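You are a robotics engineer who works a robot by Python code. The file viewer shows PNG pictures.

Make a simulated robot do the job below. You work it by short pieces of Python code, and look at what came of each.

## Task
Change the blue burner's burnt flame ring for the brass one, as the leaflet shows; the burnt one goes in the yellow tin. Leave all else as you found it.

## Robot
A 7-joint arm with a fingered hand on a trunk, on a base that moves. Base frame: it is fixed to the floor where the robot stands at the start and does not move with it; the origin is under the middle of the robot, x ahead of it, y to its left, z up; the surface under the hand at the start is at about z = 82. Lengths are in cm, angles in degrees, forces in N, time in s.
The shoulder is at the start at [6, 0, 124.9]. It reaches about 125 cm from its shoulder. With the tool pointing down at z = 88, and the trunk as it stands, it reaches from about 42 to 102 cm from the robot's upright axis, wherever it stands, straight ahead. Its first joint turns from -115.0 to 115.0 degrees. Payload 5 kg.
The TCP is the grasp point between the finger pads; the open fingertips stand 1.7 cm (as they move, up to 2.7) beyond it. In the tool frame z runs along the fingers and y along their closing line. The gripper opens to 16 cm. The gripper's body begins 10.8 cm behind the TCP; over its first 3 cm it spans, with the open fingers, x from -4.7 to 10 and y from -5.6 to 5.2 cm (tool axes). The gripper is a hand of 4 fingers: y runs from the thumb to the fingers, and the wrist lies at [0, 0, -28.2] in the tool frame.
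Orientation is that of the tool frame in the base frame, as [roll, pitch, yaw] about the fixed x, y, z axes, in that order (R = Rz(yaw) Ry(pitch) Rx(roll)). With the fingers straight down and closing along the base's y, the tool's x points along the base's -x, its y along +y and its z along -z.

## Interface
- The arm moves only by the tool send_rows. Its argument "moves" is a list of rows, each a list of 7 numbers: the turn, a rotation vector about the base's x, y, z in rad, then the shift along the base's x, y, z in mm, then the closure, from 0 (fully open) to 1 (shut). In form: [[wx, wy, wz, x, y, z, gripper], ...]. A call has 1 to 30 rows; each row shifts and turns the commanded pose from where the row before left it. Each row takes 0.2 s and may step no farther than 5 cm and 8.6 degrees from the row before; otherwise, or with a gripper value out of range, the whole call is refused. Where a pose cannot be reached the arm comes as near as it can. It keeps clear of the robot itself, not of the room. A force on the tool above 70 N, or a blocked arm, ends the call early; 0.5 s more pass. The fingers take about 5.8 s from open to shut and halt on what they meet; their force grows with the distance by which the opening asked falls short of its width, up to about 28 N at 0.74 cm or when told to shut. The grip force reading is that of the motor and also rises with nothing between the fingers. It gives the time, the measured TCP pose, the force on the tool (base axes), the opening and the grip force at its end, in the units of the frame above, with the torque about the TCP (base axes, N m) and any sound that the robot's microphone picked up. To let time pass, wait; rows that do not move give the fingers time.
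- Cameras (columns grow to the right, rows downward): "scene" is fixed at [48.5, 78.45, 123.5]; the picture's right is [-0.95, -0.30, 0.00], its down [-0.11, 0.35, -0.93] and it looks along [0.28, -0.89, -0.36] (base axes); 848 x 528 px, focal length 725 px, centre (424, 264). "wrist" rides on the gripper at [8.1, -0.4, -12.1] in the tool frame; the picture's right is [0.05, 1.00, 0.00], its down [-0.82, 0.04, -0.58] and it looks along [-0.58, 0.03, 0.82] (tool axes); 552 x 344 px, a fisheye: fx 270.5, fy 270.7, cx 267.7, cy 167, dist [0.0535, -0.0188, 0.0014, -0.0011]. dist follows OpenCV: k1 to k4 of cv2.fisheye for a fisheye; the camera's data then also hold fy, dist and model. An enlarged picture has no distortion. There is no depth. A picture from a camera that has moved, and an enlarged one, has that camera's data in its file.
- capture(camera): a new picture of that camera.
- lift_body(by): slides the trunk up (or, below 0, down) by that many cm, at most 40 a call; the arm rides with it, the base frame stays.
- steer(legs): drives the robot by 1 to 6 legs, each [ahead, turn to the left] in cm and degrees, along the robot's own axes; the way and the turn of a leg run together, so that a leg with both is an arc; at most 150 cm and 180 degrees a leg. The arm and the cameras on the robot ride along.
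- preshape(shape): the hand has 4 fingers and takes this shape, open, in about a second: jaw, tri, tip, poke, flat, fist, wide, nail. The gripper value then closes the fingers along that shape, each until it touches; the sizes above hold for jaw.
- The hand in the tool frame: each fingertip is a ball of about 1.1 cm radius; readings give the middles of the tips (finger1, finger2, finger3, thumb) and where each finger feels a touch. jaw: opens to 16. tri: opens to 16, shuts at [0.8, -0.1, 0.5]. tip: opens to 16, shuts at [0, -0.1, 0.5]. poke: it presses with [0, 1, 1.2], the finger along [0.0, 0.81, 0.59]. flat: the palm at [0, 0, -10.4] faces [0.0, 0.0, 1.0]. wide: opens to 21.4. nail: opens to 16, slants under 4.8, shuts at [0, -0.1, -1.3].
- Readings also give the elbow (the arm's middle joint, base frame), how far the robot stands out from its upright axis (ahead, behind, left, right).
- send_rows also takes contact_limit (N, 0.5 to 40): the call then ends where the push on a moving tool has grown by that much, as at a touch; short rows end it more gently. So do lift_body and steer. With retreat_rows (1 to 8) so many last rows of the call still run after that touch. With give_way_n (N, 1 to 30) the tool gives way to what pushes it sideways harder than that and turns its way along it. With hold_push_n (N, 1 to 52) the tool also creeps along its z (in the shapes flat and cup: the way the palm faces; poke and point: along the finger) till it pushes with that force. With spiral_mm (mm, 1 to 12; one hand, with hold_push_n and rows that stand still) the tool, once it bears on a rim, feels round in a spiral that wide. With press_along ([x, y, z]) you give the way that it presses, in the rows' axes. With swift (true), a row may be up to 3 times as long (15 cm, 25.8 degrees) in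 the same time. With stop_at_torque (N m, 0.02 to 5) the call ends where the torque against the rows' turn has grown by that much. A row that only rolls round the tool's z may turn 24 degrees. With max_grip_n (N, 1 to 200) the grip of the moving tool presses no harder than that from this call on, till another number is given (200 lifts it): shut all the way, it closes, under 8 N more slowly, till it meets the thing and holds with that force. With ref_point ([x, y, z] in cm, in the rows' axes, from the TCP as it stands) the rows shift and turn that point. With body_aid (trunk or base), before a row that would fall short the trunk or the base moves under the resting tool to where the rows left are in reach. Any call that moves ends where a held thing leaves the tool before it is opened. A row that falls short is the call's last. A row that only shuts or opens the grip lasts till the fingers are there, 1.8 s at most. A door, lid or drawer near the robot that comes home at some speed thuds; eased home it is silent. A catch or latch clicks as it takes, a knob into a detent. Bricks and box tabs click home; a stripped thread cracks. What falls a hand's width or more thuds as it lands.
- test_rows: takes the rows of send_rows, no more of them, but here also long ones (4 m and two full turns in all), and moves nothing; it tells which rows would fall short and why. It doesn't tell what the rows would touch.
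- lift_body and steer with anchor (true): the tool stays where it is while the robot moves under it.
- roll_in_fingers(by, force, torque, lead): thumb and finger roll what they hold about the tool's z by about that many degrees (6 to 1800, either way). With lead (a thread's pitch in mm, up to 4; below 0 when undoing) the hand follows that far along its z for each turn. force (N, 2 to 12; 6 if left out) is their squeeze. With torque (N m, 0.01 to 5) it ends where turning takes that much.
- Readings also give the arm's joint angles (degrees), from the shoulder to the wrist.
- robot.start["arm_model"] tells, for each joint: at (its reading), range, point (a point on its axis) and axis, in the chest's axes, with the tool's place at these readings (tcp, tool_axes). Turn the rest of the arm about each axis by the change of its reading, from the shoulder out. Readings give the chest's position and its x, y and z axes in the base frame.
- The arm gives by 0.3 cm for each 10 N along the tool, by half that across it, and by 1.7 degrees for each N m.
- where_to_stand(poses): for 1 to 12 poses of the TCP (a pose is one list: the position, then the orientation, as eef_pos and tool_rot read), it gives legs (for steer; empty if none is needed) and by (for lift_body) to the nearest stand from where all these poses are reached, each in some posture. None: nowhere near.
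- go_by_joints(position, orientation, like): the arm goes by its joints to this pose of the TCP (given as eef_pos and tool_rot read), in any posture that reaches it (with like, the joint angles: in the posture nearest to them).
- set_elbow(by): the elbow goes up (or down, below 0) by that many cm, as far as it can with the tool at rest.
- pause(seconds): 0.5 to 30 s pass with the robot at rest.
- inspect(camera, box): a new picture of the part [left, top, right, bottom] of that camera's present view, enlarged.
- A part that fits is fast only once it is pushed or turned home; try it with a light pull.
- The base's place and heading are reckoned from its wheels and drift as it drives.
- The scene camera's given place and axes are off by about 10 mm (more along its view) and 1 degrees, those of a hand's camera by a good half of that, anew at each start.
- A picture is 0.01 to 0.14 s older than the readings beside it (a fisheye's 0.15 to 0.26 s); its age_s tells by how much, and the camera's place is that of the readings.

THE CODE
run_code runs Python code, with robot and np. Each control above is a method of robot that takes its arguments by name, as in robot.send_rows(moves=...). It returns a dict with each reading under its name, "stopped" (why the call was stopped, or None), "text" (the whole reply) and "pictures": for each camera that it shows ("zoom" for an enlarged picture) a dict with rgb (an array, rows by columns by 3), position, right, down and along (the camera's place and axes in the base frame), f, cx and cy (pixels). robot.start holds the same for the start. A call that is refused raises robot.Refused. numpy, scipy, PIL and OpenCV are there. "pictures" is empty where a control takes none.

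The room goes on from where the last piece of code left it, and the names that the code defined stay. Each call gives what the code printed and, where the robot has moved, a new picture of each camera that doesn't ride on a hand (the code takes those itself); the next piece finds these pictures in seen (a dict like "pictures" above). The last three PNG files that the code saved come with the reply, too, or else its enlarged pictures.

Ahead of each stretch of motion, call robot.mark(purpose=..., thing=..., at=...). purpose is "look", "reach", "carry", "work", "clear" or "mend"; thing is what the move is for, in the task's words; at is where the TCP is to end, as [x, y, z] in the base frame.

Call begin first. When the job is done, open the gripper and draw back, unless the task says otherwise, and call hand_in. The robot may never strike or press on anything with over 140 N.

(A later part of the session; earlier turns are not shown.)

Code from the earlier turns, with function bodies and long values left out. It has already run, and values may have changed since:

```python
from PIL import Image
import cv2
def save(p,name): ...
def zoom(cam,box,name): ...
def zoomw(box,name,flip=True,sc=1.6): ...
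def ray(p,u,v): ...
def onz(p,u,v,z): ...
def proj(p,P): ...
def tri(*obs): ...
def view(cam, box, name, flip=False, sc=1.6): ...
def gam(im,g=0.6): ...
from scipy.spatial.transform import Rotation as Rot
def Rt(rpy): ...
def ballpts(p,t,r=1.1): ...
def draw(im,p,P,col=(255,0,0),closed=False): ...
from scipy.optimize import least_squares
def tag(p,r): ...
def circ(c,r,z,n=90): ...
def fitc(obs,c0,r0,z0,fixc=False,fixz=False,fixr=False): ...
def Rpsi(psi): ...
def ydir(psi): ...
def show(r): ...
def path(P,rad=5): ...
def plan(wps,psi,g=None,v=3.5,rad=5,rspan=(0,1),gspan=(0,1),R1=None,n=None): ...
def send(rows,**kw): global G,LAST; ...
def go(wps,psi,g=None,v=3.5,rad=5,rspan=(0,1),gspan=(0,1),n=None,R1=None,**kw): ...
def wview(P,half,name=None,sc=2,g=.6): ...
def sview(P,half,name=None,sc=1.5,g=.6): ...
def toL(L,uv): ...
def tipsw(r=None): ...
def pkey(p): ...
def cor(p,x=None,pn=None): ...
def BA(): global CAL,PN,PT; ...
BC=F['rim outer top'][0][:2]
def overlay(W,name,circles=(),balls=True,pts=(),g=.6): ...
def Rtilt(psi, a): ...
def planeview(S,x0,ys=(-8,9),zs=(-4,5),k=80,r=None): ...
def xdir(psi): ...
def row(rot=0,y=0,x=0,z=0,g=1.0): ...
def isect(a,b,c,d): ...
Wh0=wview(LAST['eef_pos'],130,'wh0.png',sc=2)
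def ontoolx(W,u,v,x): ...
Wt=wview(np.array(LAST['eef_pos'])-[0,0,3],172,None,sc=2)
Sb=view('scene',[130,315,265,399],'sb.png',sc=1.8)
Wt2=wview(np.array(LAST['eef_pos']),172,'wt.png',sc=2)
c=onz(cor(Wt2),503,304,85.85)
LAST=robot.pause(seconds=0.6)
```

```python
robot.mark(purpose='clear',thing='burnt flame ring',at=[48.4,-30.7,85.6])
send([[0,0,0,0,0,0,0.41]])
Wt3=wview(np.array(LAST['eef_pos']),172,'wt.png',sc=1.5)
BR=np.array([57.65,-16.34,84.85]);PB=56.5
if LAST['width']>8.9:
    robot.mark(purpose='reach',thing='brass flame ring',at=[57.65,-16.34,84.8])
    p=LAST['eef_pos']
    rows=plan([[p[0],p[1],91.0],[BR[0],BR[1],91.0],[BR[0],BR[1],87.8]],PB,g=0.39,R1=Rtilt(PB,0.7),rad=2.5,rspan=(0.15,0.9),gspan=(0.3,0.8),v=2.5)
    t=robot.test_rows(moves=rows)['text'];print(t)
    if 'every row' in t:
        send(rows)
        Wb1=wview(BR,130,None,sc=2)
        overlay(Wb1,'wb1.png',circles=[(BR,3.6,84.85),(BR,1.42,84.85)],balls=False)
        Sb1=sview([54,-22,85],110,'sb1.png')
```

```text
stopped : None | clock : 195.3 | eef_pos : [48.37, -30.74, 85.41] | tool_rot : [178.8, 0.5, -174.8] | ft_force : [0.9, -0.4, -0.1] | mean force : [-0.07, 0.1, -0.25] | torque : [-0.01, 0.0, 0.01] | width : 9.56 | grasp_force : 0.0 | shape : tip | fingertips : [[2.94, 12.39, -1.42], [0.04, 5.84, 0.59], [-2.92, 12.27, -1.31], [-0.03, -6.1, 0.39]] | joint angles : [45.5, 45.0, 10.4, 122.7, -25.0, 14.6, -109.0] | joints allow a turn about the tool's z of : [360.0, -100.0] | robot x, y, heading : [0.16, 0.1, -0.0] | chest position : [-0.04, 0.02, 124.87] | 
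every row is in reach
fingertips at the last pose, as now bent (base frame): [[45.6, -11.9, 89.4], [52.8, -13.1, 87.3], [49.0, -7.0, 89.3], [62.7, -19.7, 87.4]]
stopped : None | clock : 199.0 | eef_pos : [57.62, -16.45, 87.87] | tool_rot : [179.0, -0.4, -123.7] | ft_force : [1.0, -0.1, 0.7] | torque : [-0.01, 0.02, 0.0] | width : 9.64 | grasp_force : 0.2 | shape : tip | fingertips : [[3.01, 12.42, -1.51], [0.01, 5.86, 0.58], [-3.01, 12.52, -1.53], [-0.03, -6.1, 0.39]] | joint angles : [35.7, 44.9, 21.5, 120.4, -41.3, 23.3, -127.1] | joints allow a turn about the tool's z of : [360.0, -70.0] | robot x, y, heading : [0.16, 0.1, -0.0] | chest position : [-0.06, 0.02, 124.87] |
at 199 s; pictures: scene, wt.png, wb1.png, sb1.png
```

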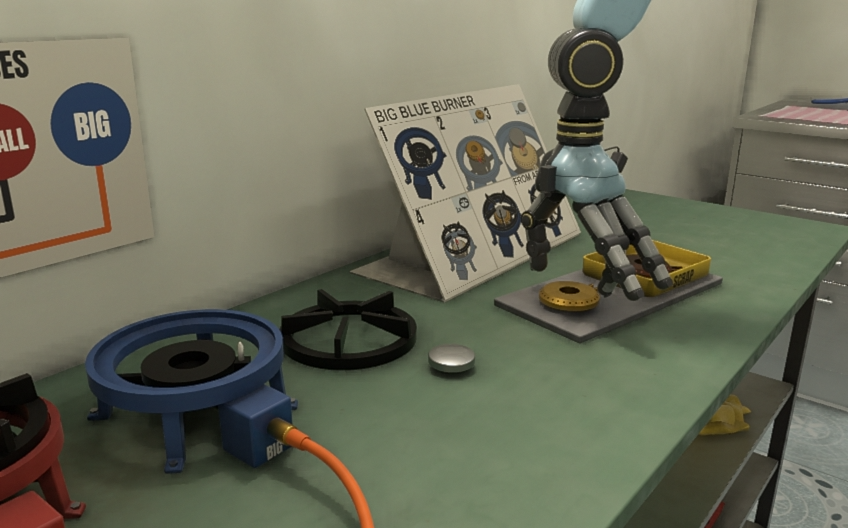

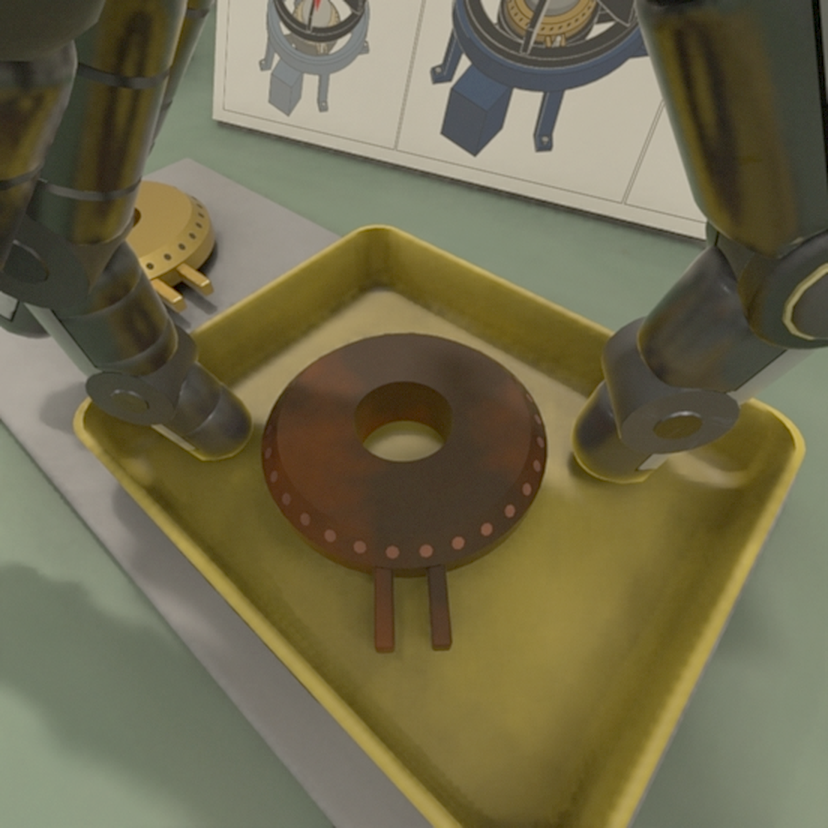

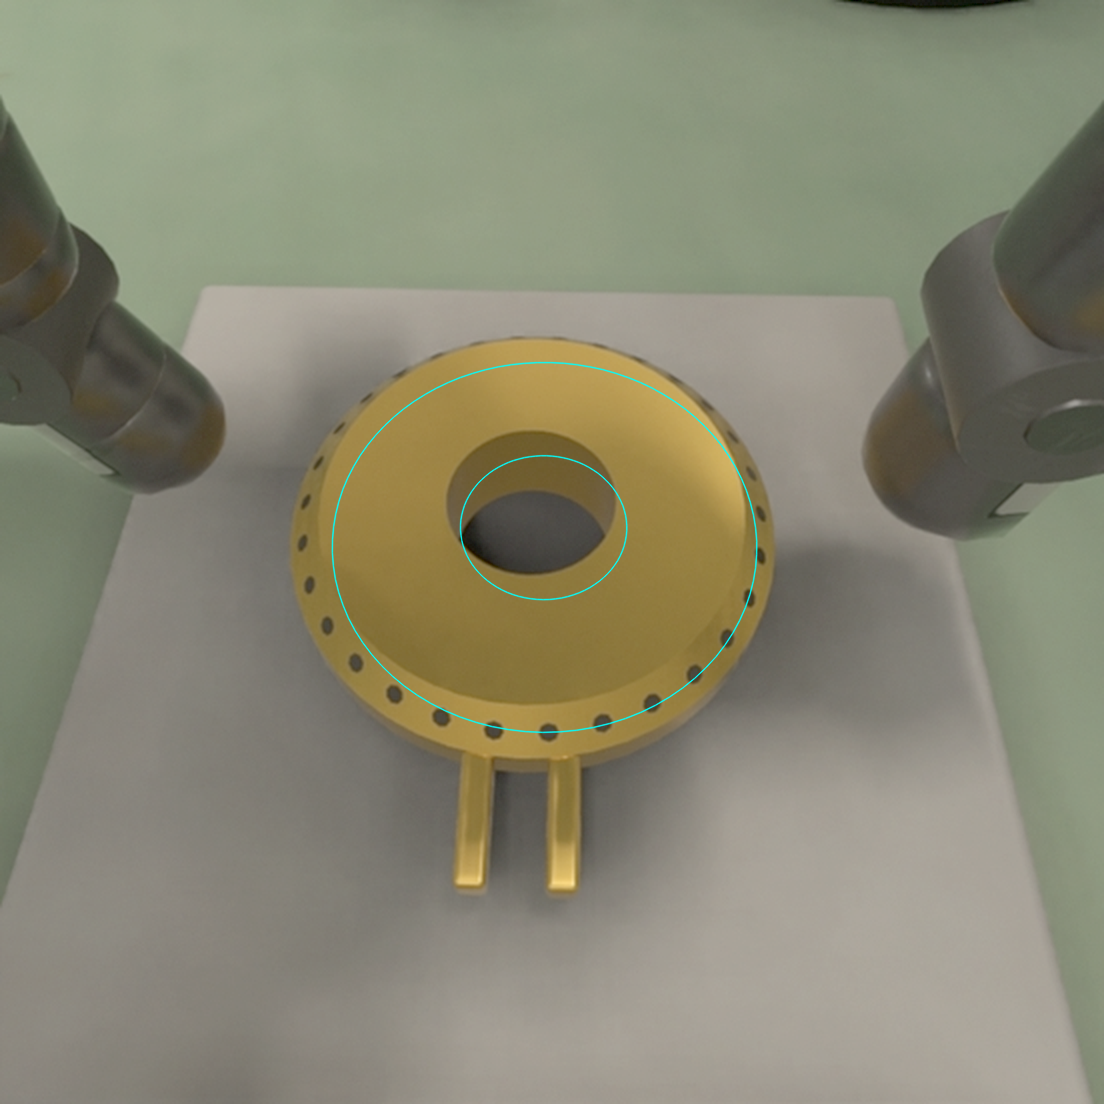

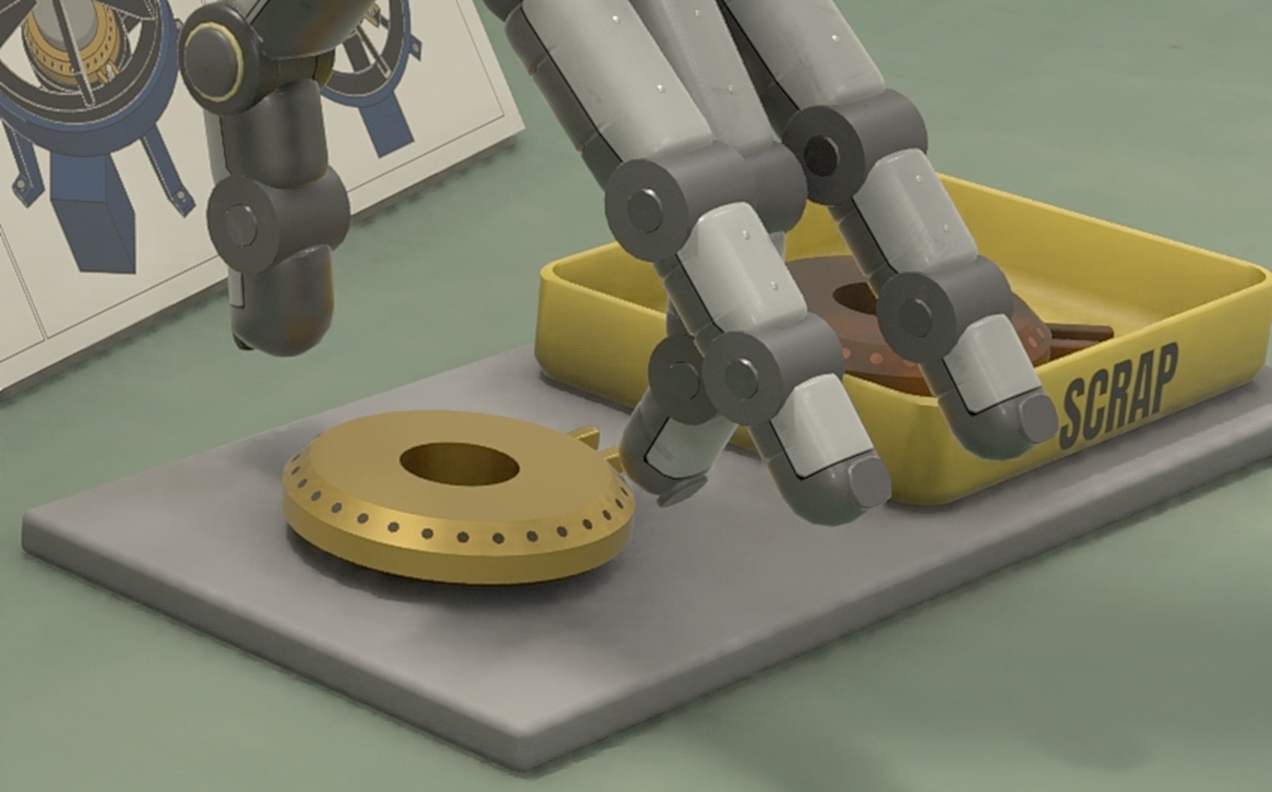

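```python
from scipy.ndimage import map_coordinates,gaussian_filter
def edgepts(W,c,r,z,angs,span=0.25,sig=1.5,thr=1.0):
    # refine points of a circle's outline by the strongest colour gradient along the picture's normal
    q=cor(W);im=gaussian_filter(gam(W['rgb'],.7).astype(float),(sig,sig,0));out=[]
    for a in np.radians(angs):
        P=lambda a:np.array([c[0]+r*np.cos(a),c[1]+r*np.sin(a),z])
        u=proj(q,P(a))[0];t=proj(q,P(a+.01))[0]-u;n=np.array([t[1],-t[0]]);n/=np.linalg.norm(n)
        px=span*q['f']/np.dot(P(a)-q['position'],q['along']);s=np.arange(-px,px,.25);L=u+s[:,None]*n
        pr=np.stack([map_coordinates(im[:,:,k],[L[:,1],L[:,0]],order=1) for k in range(3)],1)
        gr=np.linalg.norm(np.gradient(gaussian_filter(pr,(3,0)),.25,axis=0),axis=1);i=np.argmax(gr)
        if gr[i]>thr and 2<i<len(s)-3: out.append(L[i])
    return np.array(out)
h,e=fitc([(Wb1,np.array([(447,500),(616,505),(531,431),(531,575)]))],BR,1.42,84.9,fixz=True);print(h,e)
pw=edgepts(Wb1,h,h[2],h[3],np.arange(0,360,10),span=.12)
ps=edgepts(Sb1,BR,1.42,84.85,np.arange(0,360,10),span=.12)
print(fitc([(Wb1,pw)],BR,1.42,84.9,fixz=True),fitc([(Sb1,ps)],BR,1.42,84.85,fixz=True),fitc([(Wb1,pw),(Sb1,ps)],BR,1.42,84.85))
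# port dots give a sharp circle: same radius on both rings
dB=np.array([(318,463),(305,502),(302,543),(309,584),(327,625),(356,662),(394,694),(442,717),(494,730),(548,732),(602,723),(652,703),(694,674),(727,638),(749,597),(760,555),(761,513),(751,472)])
dH=np.array([(273,594),(282,642),(304,689),(339,732),(388,769),(447,795),(513,808),(583,809),(650,796),(711,769),(762,733),(800,689),(825,641),(835,592)])
print('held',fitc([(Wh0,dH)],Wh0['tp'],3.9,91.5,fixr=True),Wh0['tp'])
print('brass',fitc([(Wb1,dB)],BR,3.9,84.6,fixr=True))
dT=np.array([(268,451),(273,477),(286,499),(305,520),(330,536),(360,547),(392,552),(426,551),(458,543),(486,530),(509,511),(527,490),(538,466),(541,441)])
print('tin',fitc([(Wt3,dT)],Wt3['tp'],3.9,85,fixr=True),Wt3['tp'])
dT2=np.array([(367,619),(382,649),(405,678),(437,701),(476,718),(520,727),(565,727),(610,718),(649,701),(683,677),(708,648),(725,617),(731,584)])
print('tin held',fitc([(Wt2,dT2)],Wt2['tp'],3.9,85,fixr=True),Wt2['tp'])
for z in (84.25,):
    a=onz(cor(Wb1),469,886,z);b=onz(cor(Wb1),563,890,z);print(a,b,(a+b)/2)
```

```text
[ 57.71 -15.85   1.46  84.9 ] 0.0
(array([ 57.71, -15.82,   1.47,  84.9 ]), 0.003) (array([ 57.67, -16.36,   1.42,  84.85]), 0.006) (array([ 57.65, -15.9 ,   1.44,  85.04]), 0.019)
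held (array([92.94, 24.27,  3.9 , 91.38]), 0.006) [92.74 24.22 91.41]
brass (array([ 57.6 , -16.03,   3.9 ,  85.  ]), 0.005)
tin (array([ 48.35, -30.62,   3.9 ,  85.23]), 0.011) [ 48.37 -30.74  85.41]
tin held (array([ 48.35, -30.72,   3.9 ,  85.66]), 0.011) [ 48.36 -30.72  85.49]
[ 53.83 -20.61  84.25] [ 54.96 -21.34  84.25] [ 54.4  -20.97  84.25]
at 199 s; pictures: none, as the robot has not moved
```

```python
def cent(W,pts,rad):
    im=W['rgb'].astype(float)[:,:,0];out=[]
    for u,v in pts:
        for _ in range(3):
            y,x=np.mgrid[int(v-rad*1.7):int(v+rad*1.7)+1,int(u-rad*1.7):int(u+rad*1.7)+1];d=np.hypot(x-u,y-v);I=im[y,x]
            c=np.median(I[d<rad*.4]);b=np.median(I[(d>rad*1.2)&(d<rad*1.6)]);w=np.clip(((I-b)/(c-b+1e-6)-.4)/.3,0,1)*(d<rad*1.3)
            u,v=(w*x).sum()/w.sum(),(w*y).sum()/w.sum()
        out.append((u,v))
    return np.array(out)
RD,ZD,RH=3.95,-0.28,1.45
def ringpose(W,dots,k0,hole=None,sp=None,level=False):
    # dots from picture-left to right; k0 = index of the fork's middle; pose of the top's centre in base frame
    q=cor(W)
    def model(x):
        R=Rot.from_euler('xyz',[x[3],x[4],0],degrees=True).as_matrix()@Rot.from_euler('z',x[5],degrees=True).as_matrix();return R
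    def res(x):
        R=model(x);a=np.radians((np.arange(len(dots))-k0)*x[6])
        P=np.stack([RD*np.cos(a),RD*np.sin(a),ZD+0*a],1)@R.T+x[:3];out=list((proj(q,P)-dots).ravel())
        if hole is not None:
            for u,v in hole:
                o,d=ray(q,u,v);o=R.T@(o-x[:3]);d=R.T@d;X=o-d*o[2]/d[2];out.append((np.hypot(*X[:2])-RH)*30)
        if sp: out.append((x[6]-sp)*100)
        if level: out+=[x[3]*50,x[4]*50]
        return out
    xt=W['tR'][:,0];s=least_squares(res,[*W['tp'],0,0,np.degrees(np.arctan2(xt[1],xt[0])),12.86]);x=s.x
    R=model(x);print('world',np.round(x,2).tolist(),'tool',np.round(W['tR'].T@(x[:3]-W['tp']),2),'axis(tool)',np.round(np.degrees(W['tR'].T@R[:,2])[:2],1),'fork(tool)',round(np.degrees((W['tR'].T@R[:,0])[1]),1),'rms',round(np.sqrt(np.mean(s.fun**2)),2))
    return x
def holepts(W,four,z):
    h,e=fitc([(W,np.array(four,float))],W['tp'],1.45,z,fixz=True);return edgepts(W,h,h[2],h[3],np.arange(0,360,15),span=.1,thr=.6)
hH=holepts(Wh0,[(449,537),(656,537),(553,456),(553,620)],91.5)
for lv in (False,):
    ringpose(Wh0,cent(Wh0,dH,11),6.5,hH)
    ringpose(Wb1,cent(Wb1,dB,8),8.5,pw)
    ringpose(Wb1,cent(Wb1,dB,8),8.5,pw,level=True)
    ringpose(Wt2,cent(Wt2,dT2,8),5.5,holepts(Wt2,[(479,548),(613,548),(546,496),(546,605)],85.6))
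    ringpose(Wt3,cent(Wt3,dT[2:-1],5.5),4.5,holepts(Wt3,[(354,420),(452,420),(403,381),(403,461)],85.2))
```

```text
world [93.03, 24.32, 91.57, 0.12, -0.17, -152.7, 11.99] tool [-0.3  -0.03 -0.16] axis(tool) [0.3 1.7] fork(tool) -2.2 rms 0.14
world [57.65, -15.93, 85.09, 0.07, -0.05, -122.93, 12.0] tool [-0.47  0.22  2.78] axis(tool) [0.5 1. ] fork(tool) -0.8 rms 0.11
world [57.65, -15.93, 85.09, 0.0, -0.0, -122.92, 12.0] tool [-0.47  0.22  2.78] axis(tool) [0.4 1. ] fork(tool) -0.8 rms 0.12
world [48.47, -30.7, 85.81, -0.72, -0.92, -172.57, 12.0] tool [-0.11  0.01 -0.32] axis(tool) [0.5 1.9] fork(tool) -2.2 rms 0.36
world [48.52, -30.58, 85.27, 0.11, -0.45, -169.65, 12.06] tool [-0.16  0.14  0.15] axis(tool) [-0.   1.1] fork(tool) -5.1 rms 0.45
at 199 s; pictures: none, as the robot has not moved
```

```python
p=np.array(LAST['eef_pos']);R=Rt(LAST['tool_rot'])
tgt=p+R@np.array([-0.2,0.25,2.88]);print(tgt)
robot.mark(purpose='reach',thing='brass flame ring',at=[float(x) for x in tgt])
d=(tgt-p)*10
rows=[[0,0,0,d[0]/3,d[1]/3,-5,g] for g in (0.40,0.41,0.42)]+[[0,0,0,0,0,-4,0.42],[0,0,0,0,0,-2.5,0.42]]+[[0,0,0,0,0,-1.2,0.42]]*7
send([[float(x) for x in r] for r in rows],contact_limit=3.5)
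Wb2=wview(LAST['eef_pos'],130,'wb1.png',sc=2)
Sb2=sview([57.6,-16.3,85],72,'sb1.png',sc=1.8)
```

```text
[ 57.47 -16.13  84.99]
stopped : None | clock : 201.8 | eef_pos : [57.45, -15.94, 85.06] | tool_rot : [179.1, -0.4, -123.8] | ft_force : [-0.3, 0.8, 2.4] | torque : [-0.01, -0.12, 0.03] | width : 9.27 | grasp_force : 0.2 | shape : tip | fingertips : [[3.05, 12.45, -1.41], [0.04, 5.72, 0.63], [-2.95, 12.27, -1.39], [0.03, -5.9, 0.42]] | touch : [None, None, None, [-0.62, -6.66, 1.69]] | joint angles : [33.0, 47.5, 18.6, 119.9, -43.3, 20.2, -124.7] | joints allow a turn about the tool's z of : [360.0, -70.0] | robot x, y, heading : [0.16, 0.1, -0.0] | chest position : [-0.05, 0.03, 124.87] |
at 202 s; pictures: scene, wb1.png, sb1.png
```

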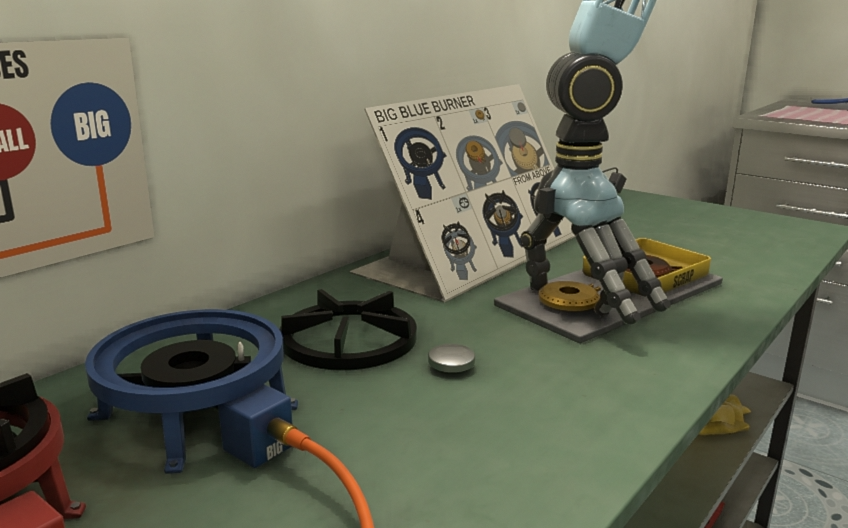

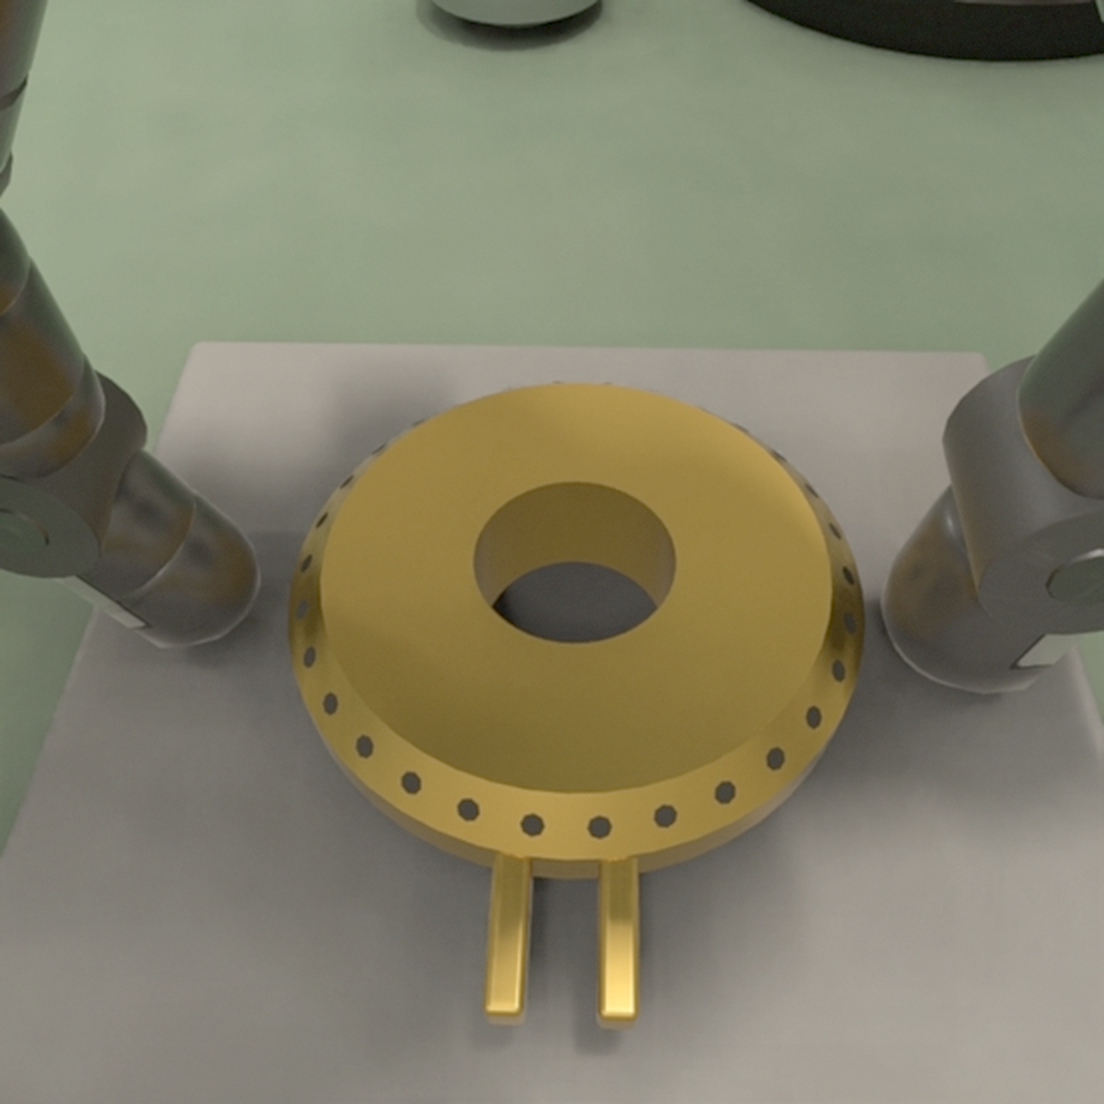

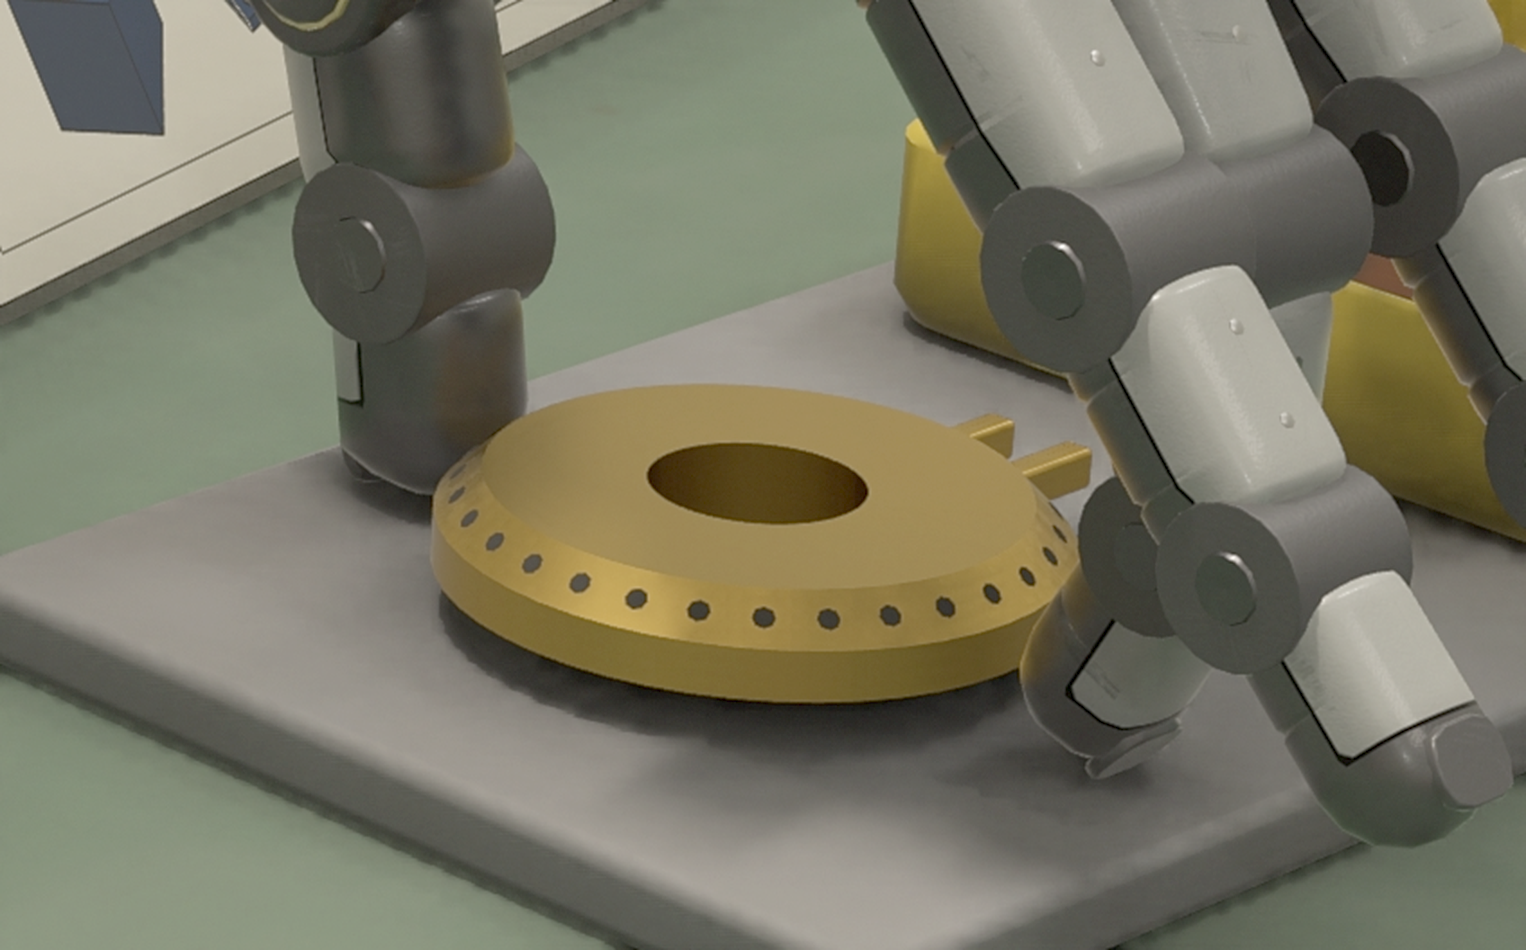

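```python
def autopose(W,x0,ks=np.arange(-6.5,7),rad=None,hole=True,name=None):
    # x0: [cx,cy,cz,rx,ry,yaw] guess in base frame
    q=cor(W);x=np.array(x0,float)
    for it in range(2):
        R=Rot.from_euler('xyz',[x[3],x[4],0],degrees=True).as_matrix()@Rot.from_euler('z',x[5],degrees=True).as_matrix()
        a=np.radians(ks*12);P=np.stack([RD*np.cos(a),RD*np.sin(a),ZD+0*a],1)@R.T+x[:3];uv=proj(q,P)
        r=0.135*q['f']/np.dot(x[:3]-q['position'],q['along'])
        if it==0:
            im=W['rgb'].astype(float);ye=im[:,:,0]-im[:,:,2];sc=gaussian_filter(ye,r*1.5)-gaussian_filter(ye,r*.55)
            best=max(((map_coordinates(sc,[uv[:,1]+dv,uv[:,0]+du],order=1).sum(),du,dv) for du in range(-30,31,2) for dv in range(-44,45,2)))
            uv=uv+best[1:]
            for i,(u,v) in enumerate(uv):
                w=int(r*1.1);s=sc[int(v)-w:int(v)+w+1,int(u)-w:int(u)+w+1];j=np.unravel_index(np.argmax(s),s.shape);uv[i]=(int(u)-w+j[1],int(v)-w+j[0])
        dots=cent(W,uv,r)
        hp=edgepts(W,x,RH,x[2],np.arange(0,360,15),span=.12,thr=.6) if (it and hole) else None
        x=ringpose(W,dots,-ks[0],hp,sp=12.0)
    if name:
        im=gam(W['rgb'],.6).copy()
        for u,v in list(dots)+(list(hp) if hp is not None else []): cv2.circle(im,(int(round(u)),int(round(v))),2,(0,255,255),-1)
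        Image.fromarray(im).save(name)
    return x
xb=autopose(Wb2,[57.65,-15.93,85.09,0,0,-122.9],name='wb1.png')
```

```text
world [57.81, -15.98, 84.97, 0.21, -0.26, -122.98, 12.0] tool [-0.17 -0.32  0.09] axis(tool) [0.7 1. ] fork(tool) -0.8 rms 0.18
world [57.81, -15.98, 84.96, 0.05, -0.15, -122.97, 12.0] tool [-0.17 -0.32  0.1 ] axis(tool) [0.5 1. ] fork(tool) -0.8 rms 0.16
at 202 s; pictures: wb1.png
```

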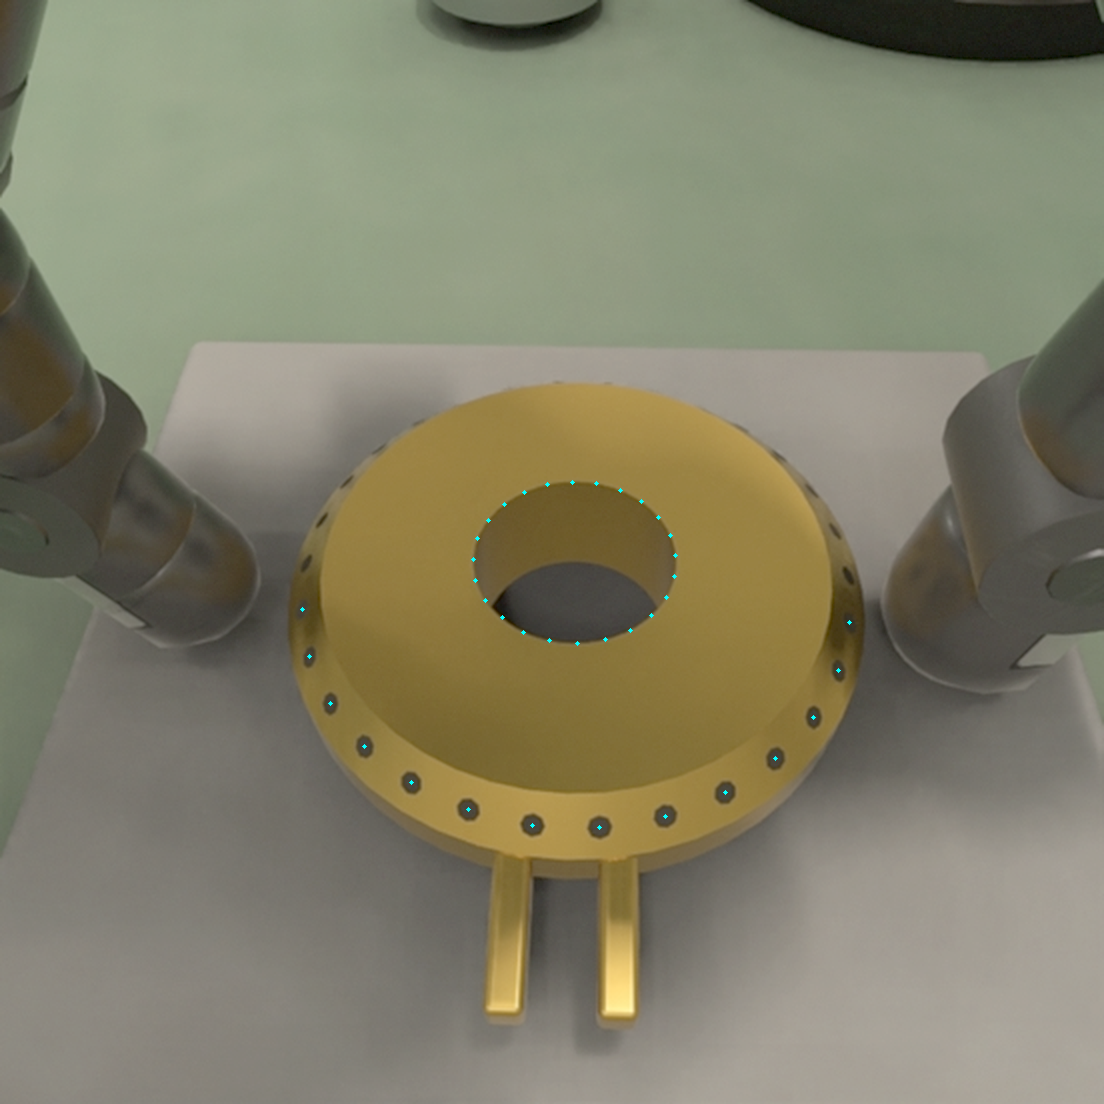

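```python
c=np.array([57.67,-16.36,84.85]);q=cor(Sb2);im=gam(Sb2['rgb'],.6).copy()
for off,r in ((6.04,1.1),(-5.58,1.3)):
    for dz,col in ((-0.61,(255,0,0)),(-0.91,(0,255,255))):
        P=c+off*ydir(56.2)+0.05*xdir(56.2)+[0,0,dz];draw(im,q,ballpts(q,P,r),col)
draw(im,q,circ(c,4.2,84.24),(255,0,255))
Image.fromarray(im).save('sb1.png')
```

```text
at 202 s; pictures: sb1.png
```

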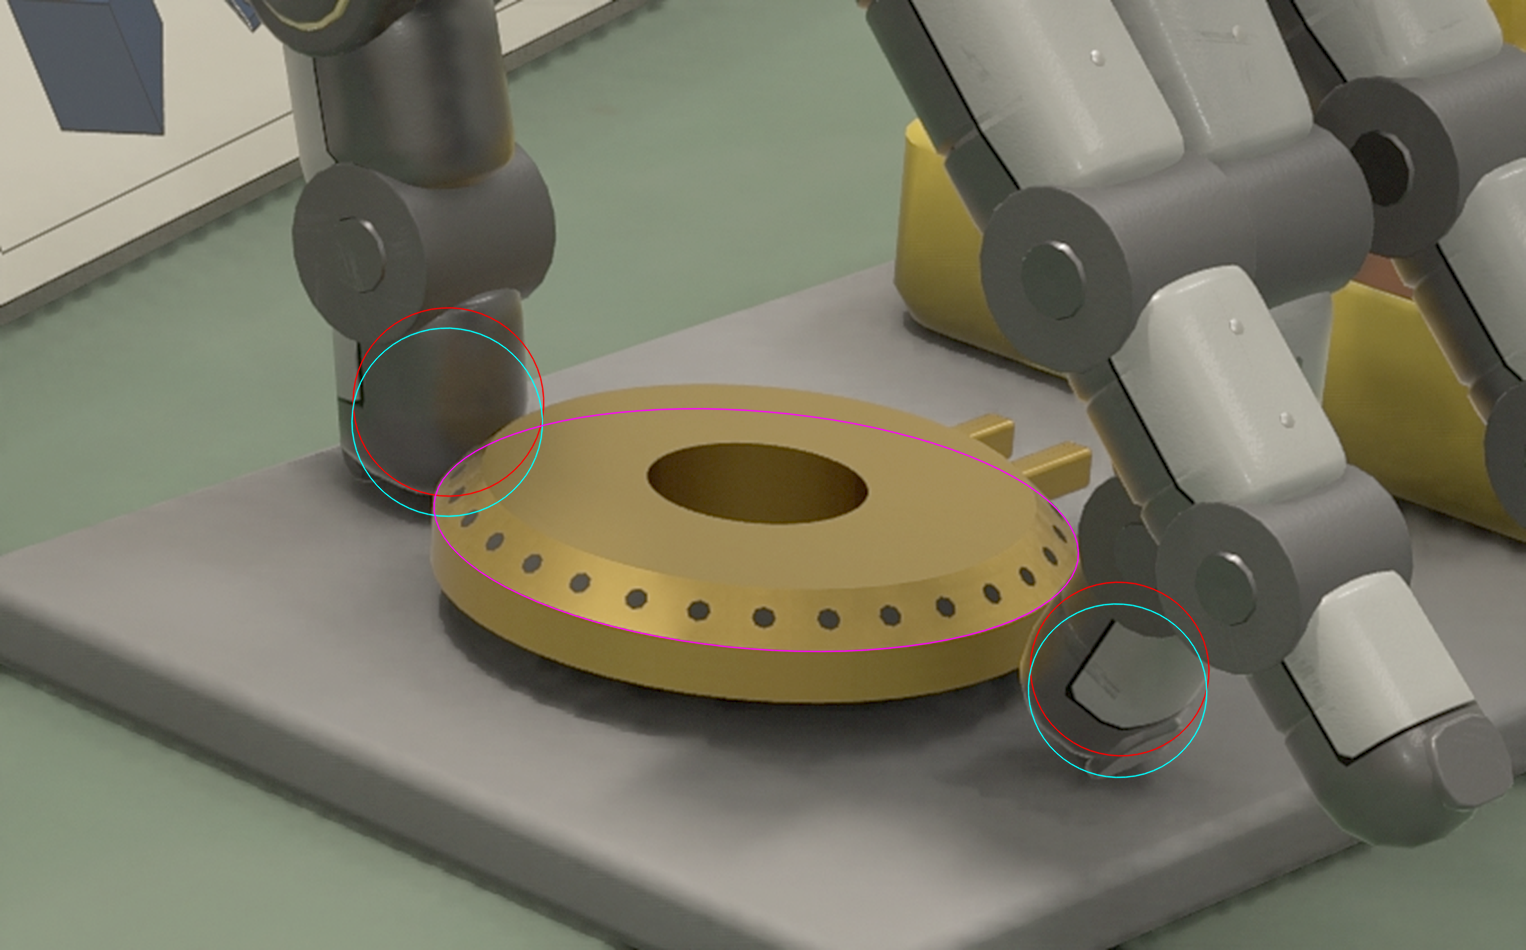

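```python
d=(0.12*xdir(56.2)-0.25*ydir(56.2))*10
send([[0,0,0,float(d[0]),float(d[1]),0,0.45],[0,0,0,0,0,0,1.0]]+[[0,0,0,0,0,0,1.0]]*3)
Wb3=wview(LAST['eef_pos'],130,None,sc=2)
xb=autopose(Wb3,xb[:6],name='wb1.png')
Sb3=sview([57.6,-16.3,85],72,'sb1.png',sc=1.5)
```

```text
stopped : None | clock : 203.0 | eef_pos : [57.7, -16.37, 85.03] | tool_rot : [179.3, -0.2, -123.8] | ft_force : [0.8, 0.5, 2.9] | mean force : [1.21, -0.02, 2.83] | torque : [-0.05, -0.12, 0.02] | width : 7.59 | grasp_force : 28.0 | shape : tip | fingertips : [[3.04, 10.32, 0.24], [-0.03, 4.57, 0.61], [-3.03, 10.45, 0.13], [-0.02, -5.27, 0.4]] | touch : [None, [-0.07, 4.03, 0.77], None, [-0.12, -4.64, 0.46]] | joint angles : [33.1, 47.6, 18.5, 119.7, -43.4, 20.2, -124.9] | joints allow a turn about the tool's z of : [360.0, -70.0] | robot x, y, heading : [0.16, 0.1, -0.0] | chest position : [-0.04, 0.03, 124.87] | 
world [58.11, -16.14, 84.93, 0.37, -0.23, -122.65, 12.0] tool [-0.42 -0.21  0.1 ] axis(tool) [0.6 0.7] fork(tool) -1.2 rms 0.2
world [58.11, -16.14, 84.91, 0.1, -0.06, -122.65, 12.0] tool [-0.42 -0.21  0.11] axis(tool) [0.3 0.7] fork(tool) -1.2 rms 0.2
at 203 s; pictures: scene, wb1.png, sb1.png
```

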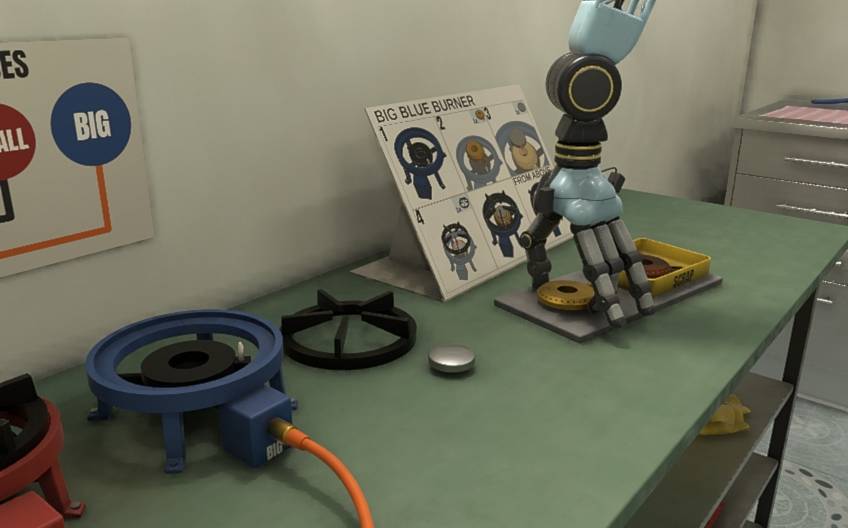

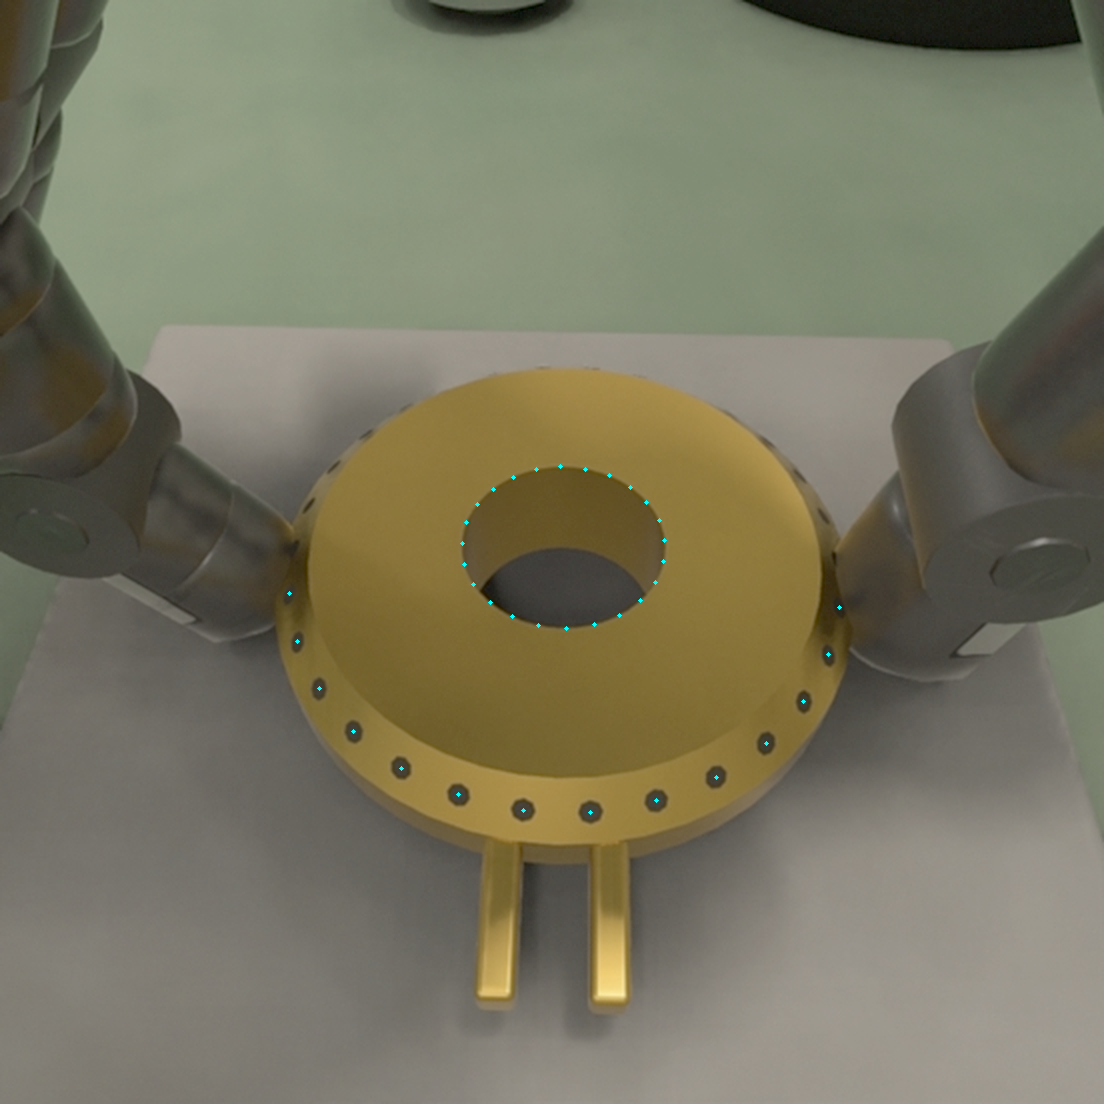

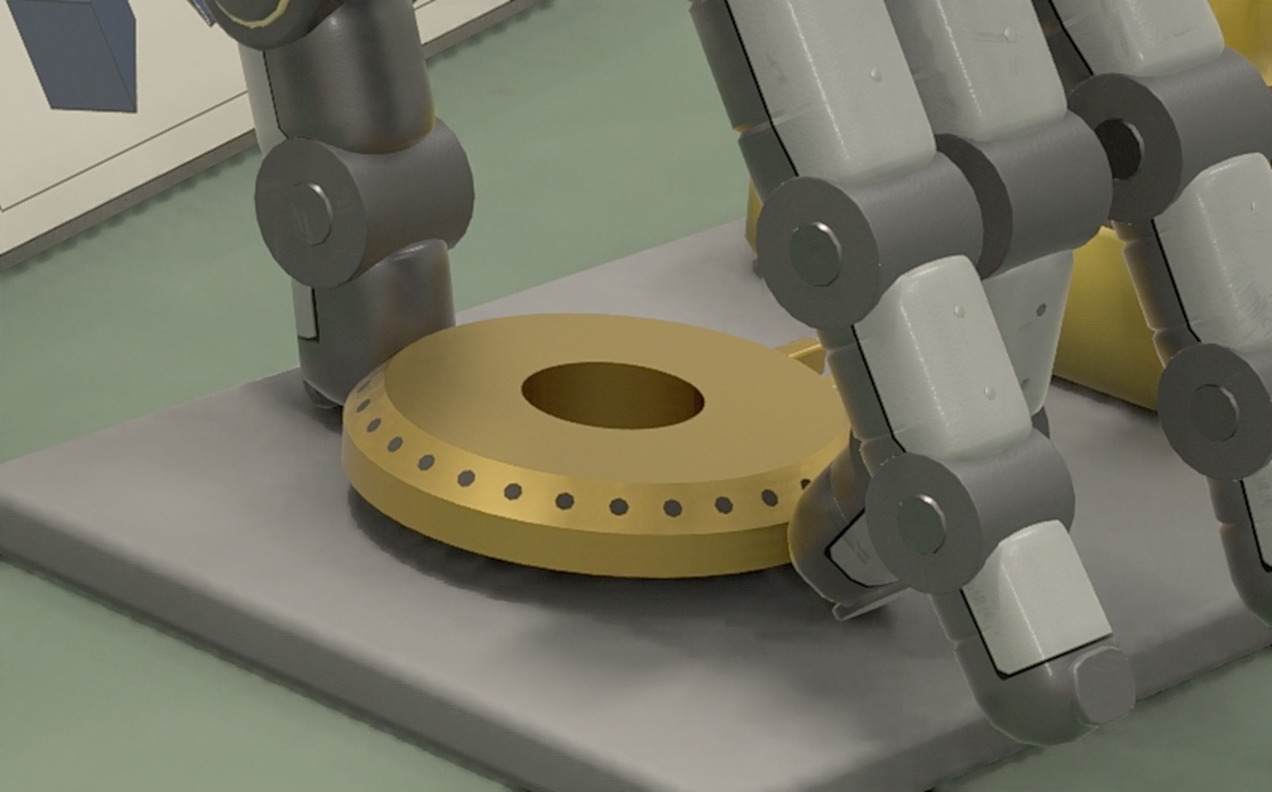

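```python
def ringguess(t=(-0.42,-0.21,0.11),fork=1.2):
    R=Rt(LAST['tool_rot']);c=np.array(LAST['eef_pos'])+R@np.array(t)
    return [*c,0,0,np.degrees(np.arctan2(R[1,0],R[0,0]))+fork]
robot.mark(purpose='carry',thing='brass flame ring',at=[91.4,23.7,89.7])
send([[0,0,0,0,0,z,1.0] for z in (1.5,2,2.5,2.5,2)])
Wb4=wview(LAST['eef_pos'],130,None,sc=2)
xb=autopose(Wb4,ringguess(),name='wb1.png')
```

```text
stopped : None | clock : 204.5 | eef_pos : [57.61, -16.12, 85.86] | tool_rot : [179.0, -0.3, -123.8] | ft_force : [0.8, 0.2, -4.1] | torque : [0.0, 0.0, -0.04] | width : 7.59 | grasp_force : 27.9 | shape : tip | fingertips : [[2.95, 9.96, 0.31], [-0.03, 4.57, 0.61], [-3.02, 10.2, 0.18], [-0.02, -5.27, 0.4]] | touch : [None, [0.02, 3.99, 0.57], None, [-0.19, -4.41, 0.31]] | joint angles : [34.1, 46.8, 19.8, 119.9, -42.7, 21.5, -125.6] | joints allow a turn about the tool's z of : [360.0, -70.0] | robot x, y, heading : [0.16, 0.1, -0.0] | chest position : [-0.04, 0.02, 124.86] | 
world [57.96, -16.04, 85.9, 0.82, -0.0, -122.63, 12.0] tool [-0.25 -0.24 -0.05] axis(tool) [1.  0.5] fork(tool) -1.2 rms 0.25
world [57.96, -16.04, 85.88, 0.48, 0.22, -122.63, 12.01] tool [-0.25 -0.24 -0.03] axis(tool) [0.6 0.6] fork(tool) -1.2 rms 0.25
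at 204 s; pictures: scene, wb1.png
```

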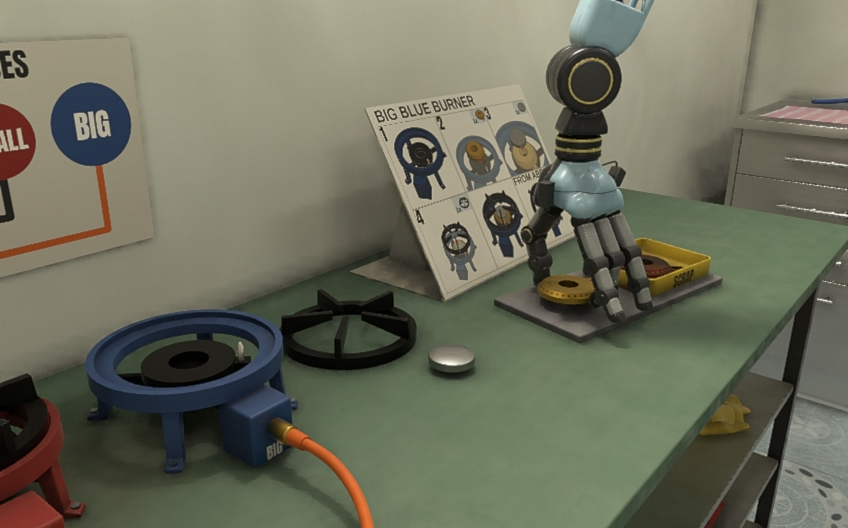

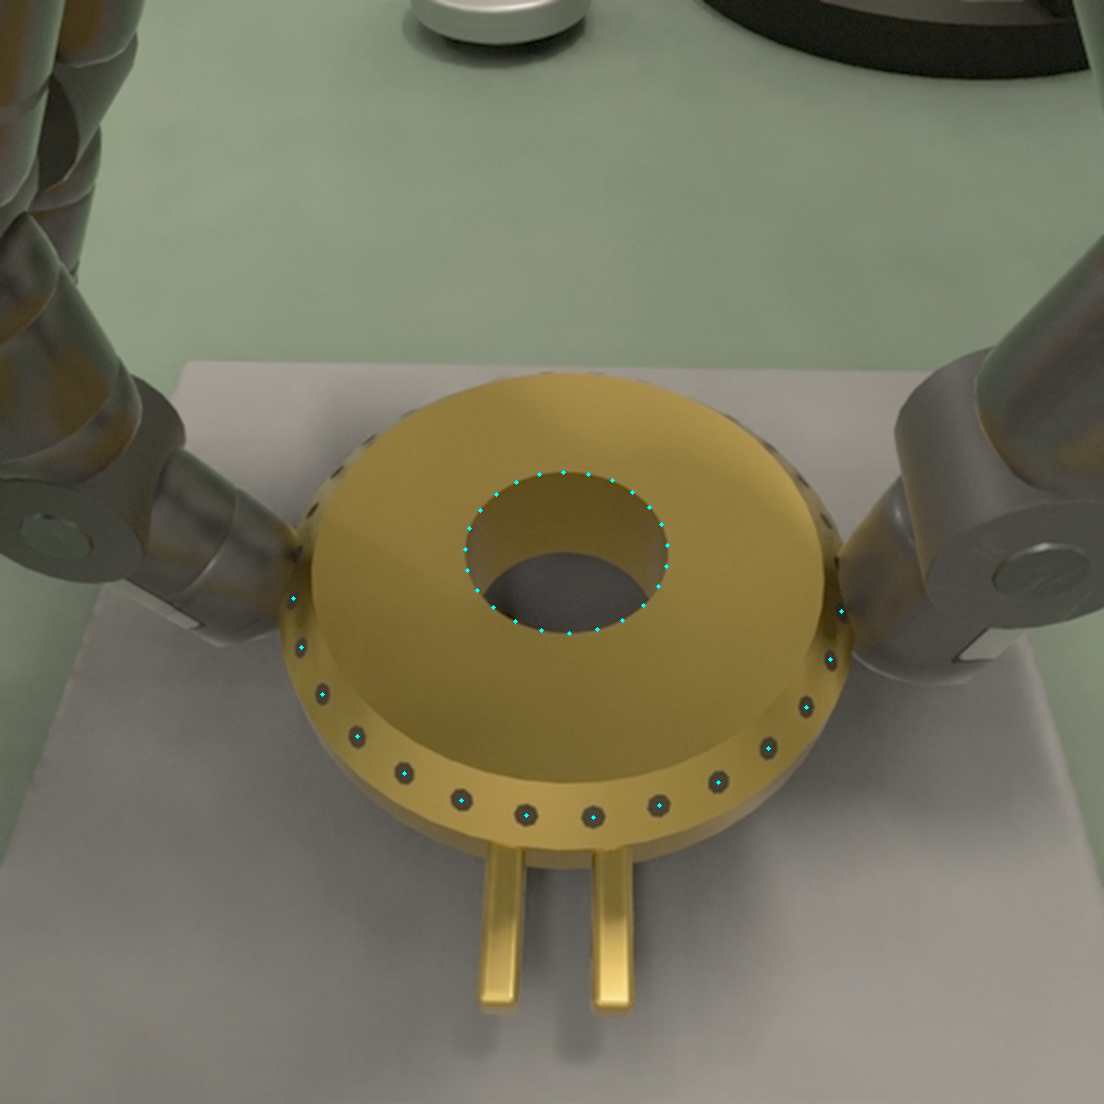

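```python
PS3=23.3
T3=np.array([BC[0],BC[1],0])+0.15*xdir(PS3)+0.23*ydir(PS3);print(T3)
robot.mark(purpose='carry',thing='brass flame ring',at=[float(T3[0]),float(T3[1]),89.7])
p=LAST['eef_pos']
rows=plan([[p[0],p[1],92],[72,2,95.5],[T3[0],T3[1],95.5],[T3[0],T3[1],92.2]],PS3,R1=Rtilt(PS3,1.0),rad=3,rspan=(0.1,0.85),n=28)
t=robot.test_rows(moves=rows)['text'];print(t)
if 'every row' in t:
    send(rows)
    Wb5=wview(np.array(LAST['eef_pos'])+1.5*xdir(PS3)-[0,0,1],140,None,sc=2)
    xb=autopose(Wb5,ringguess(t=(-0.33,-0.22,0.04)),name='wb1.png')
    Sb5=view('scene',[130,315,265,399],None,sc=1.8);Image.fromarray(gam(Sb5['rgb'],.5)).save('sb1.png')
```

```text
[91.35 23.74  0.  ]
every row is in reach
fingertips at the last pose, as now bent (base frame): [[84.7, 31.6, 92.1], [89.5, 28.0, 91.7], [90.1, 34.2, 92.2], [93.5, 18.8, 91.8]]
stopped : None | clock : 210.5 | eef_pos : [91.48, 23.67, 92.34] | tool_rot : [179.1, 0.1, -156.1] | ft_force : [0.5, 0.5, -3.6] | torque : [0.01, -0.04, 0.01] | width : 7.58 | grasp_force : 27.6 | shape : tip | fingertips : [[2.95, 9.96, 0.31], [-0.03, 4.57, 0.61], [-3.02, 10.2, 0.18], [-0.02, -5.27, 0.4]] | touch : [None, [0.03, 3.98, 0.62], None, [-0.29, -4.42, 0.41]] | joint angles : [-5.5, 67.7, 21.9, 56.0, -22.4, 60.0, -87.9] | joints allow a turn about the tool's z of : [290.0, -90.0] | robot x, y, heading : [0.16, 0.1, -0.0] | chest position : [-0.01, 0.05, 124.87] | 
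world [91.77, 23.67, 92.37, 0.58, -1.36, -155.4, 12.0] tool [-0.26 -0.11 -0.03] axis(tool) [1.4 0.9] fork(tool) -0.7 rms 0.54
world [91.77, 23.67, 92.32, 0.18, -0.39, -155.36, 12.0] tool [-0.26 -0.11  0.01] axis(tool) [0.3 0.9] fork(tool) -0.7 rms 0.59
at 210 s; pictures: scene, wb1.png, sb1.png
```

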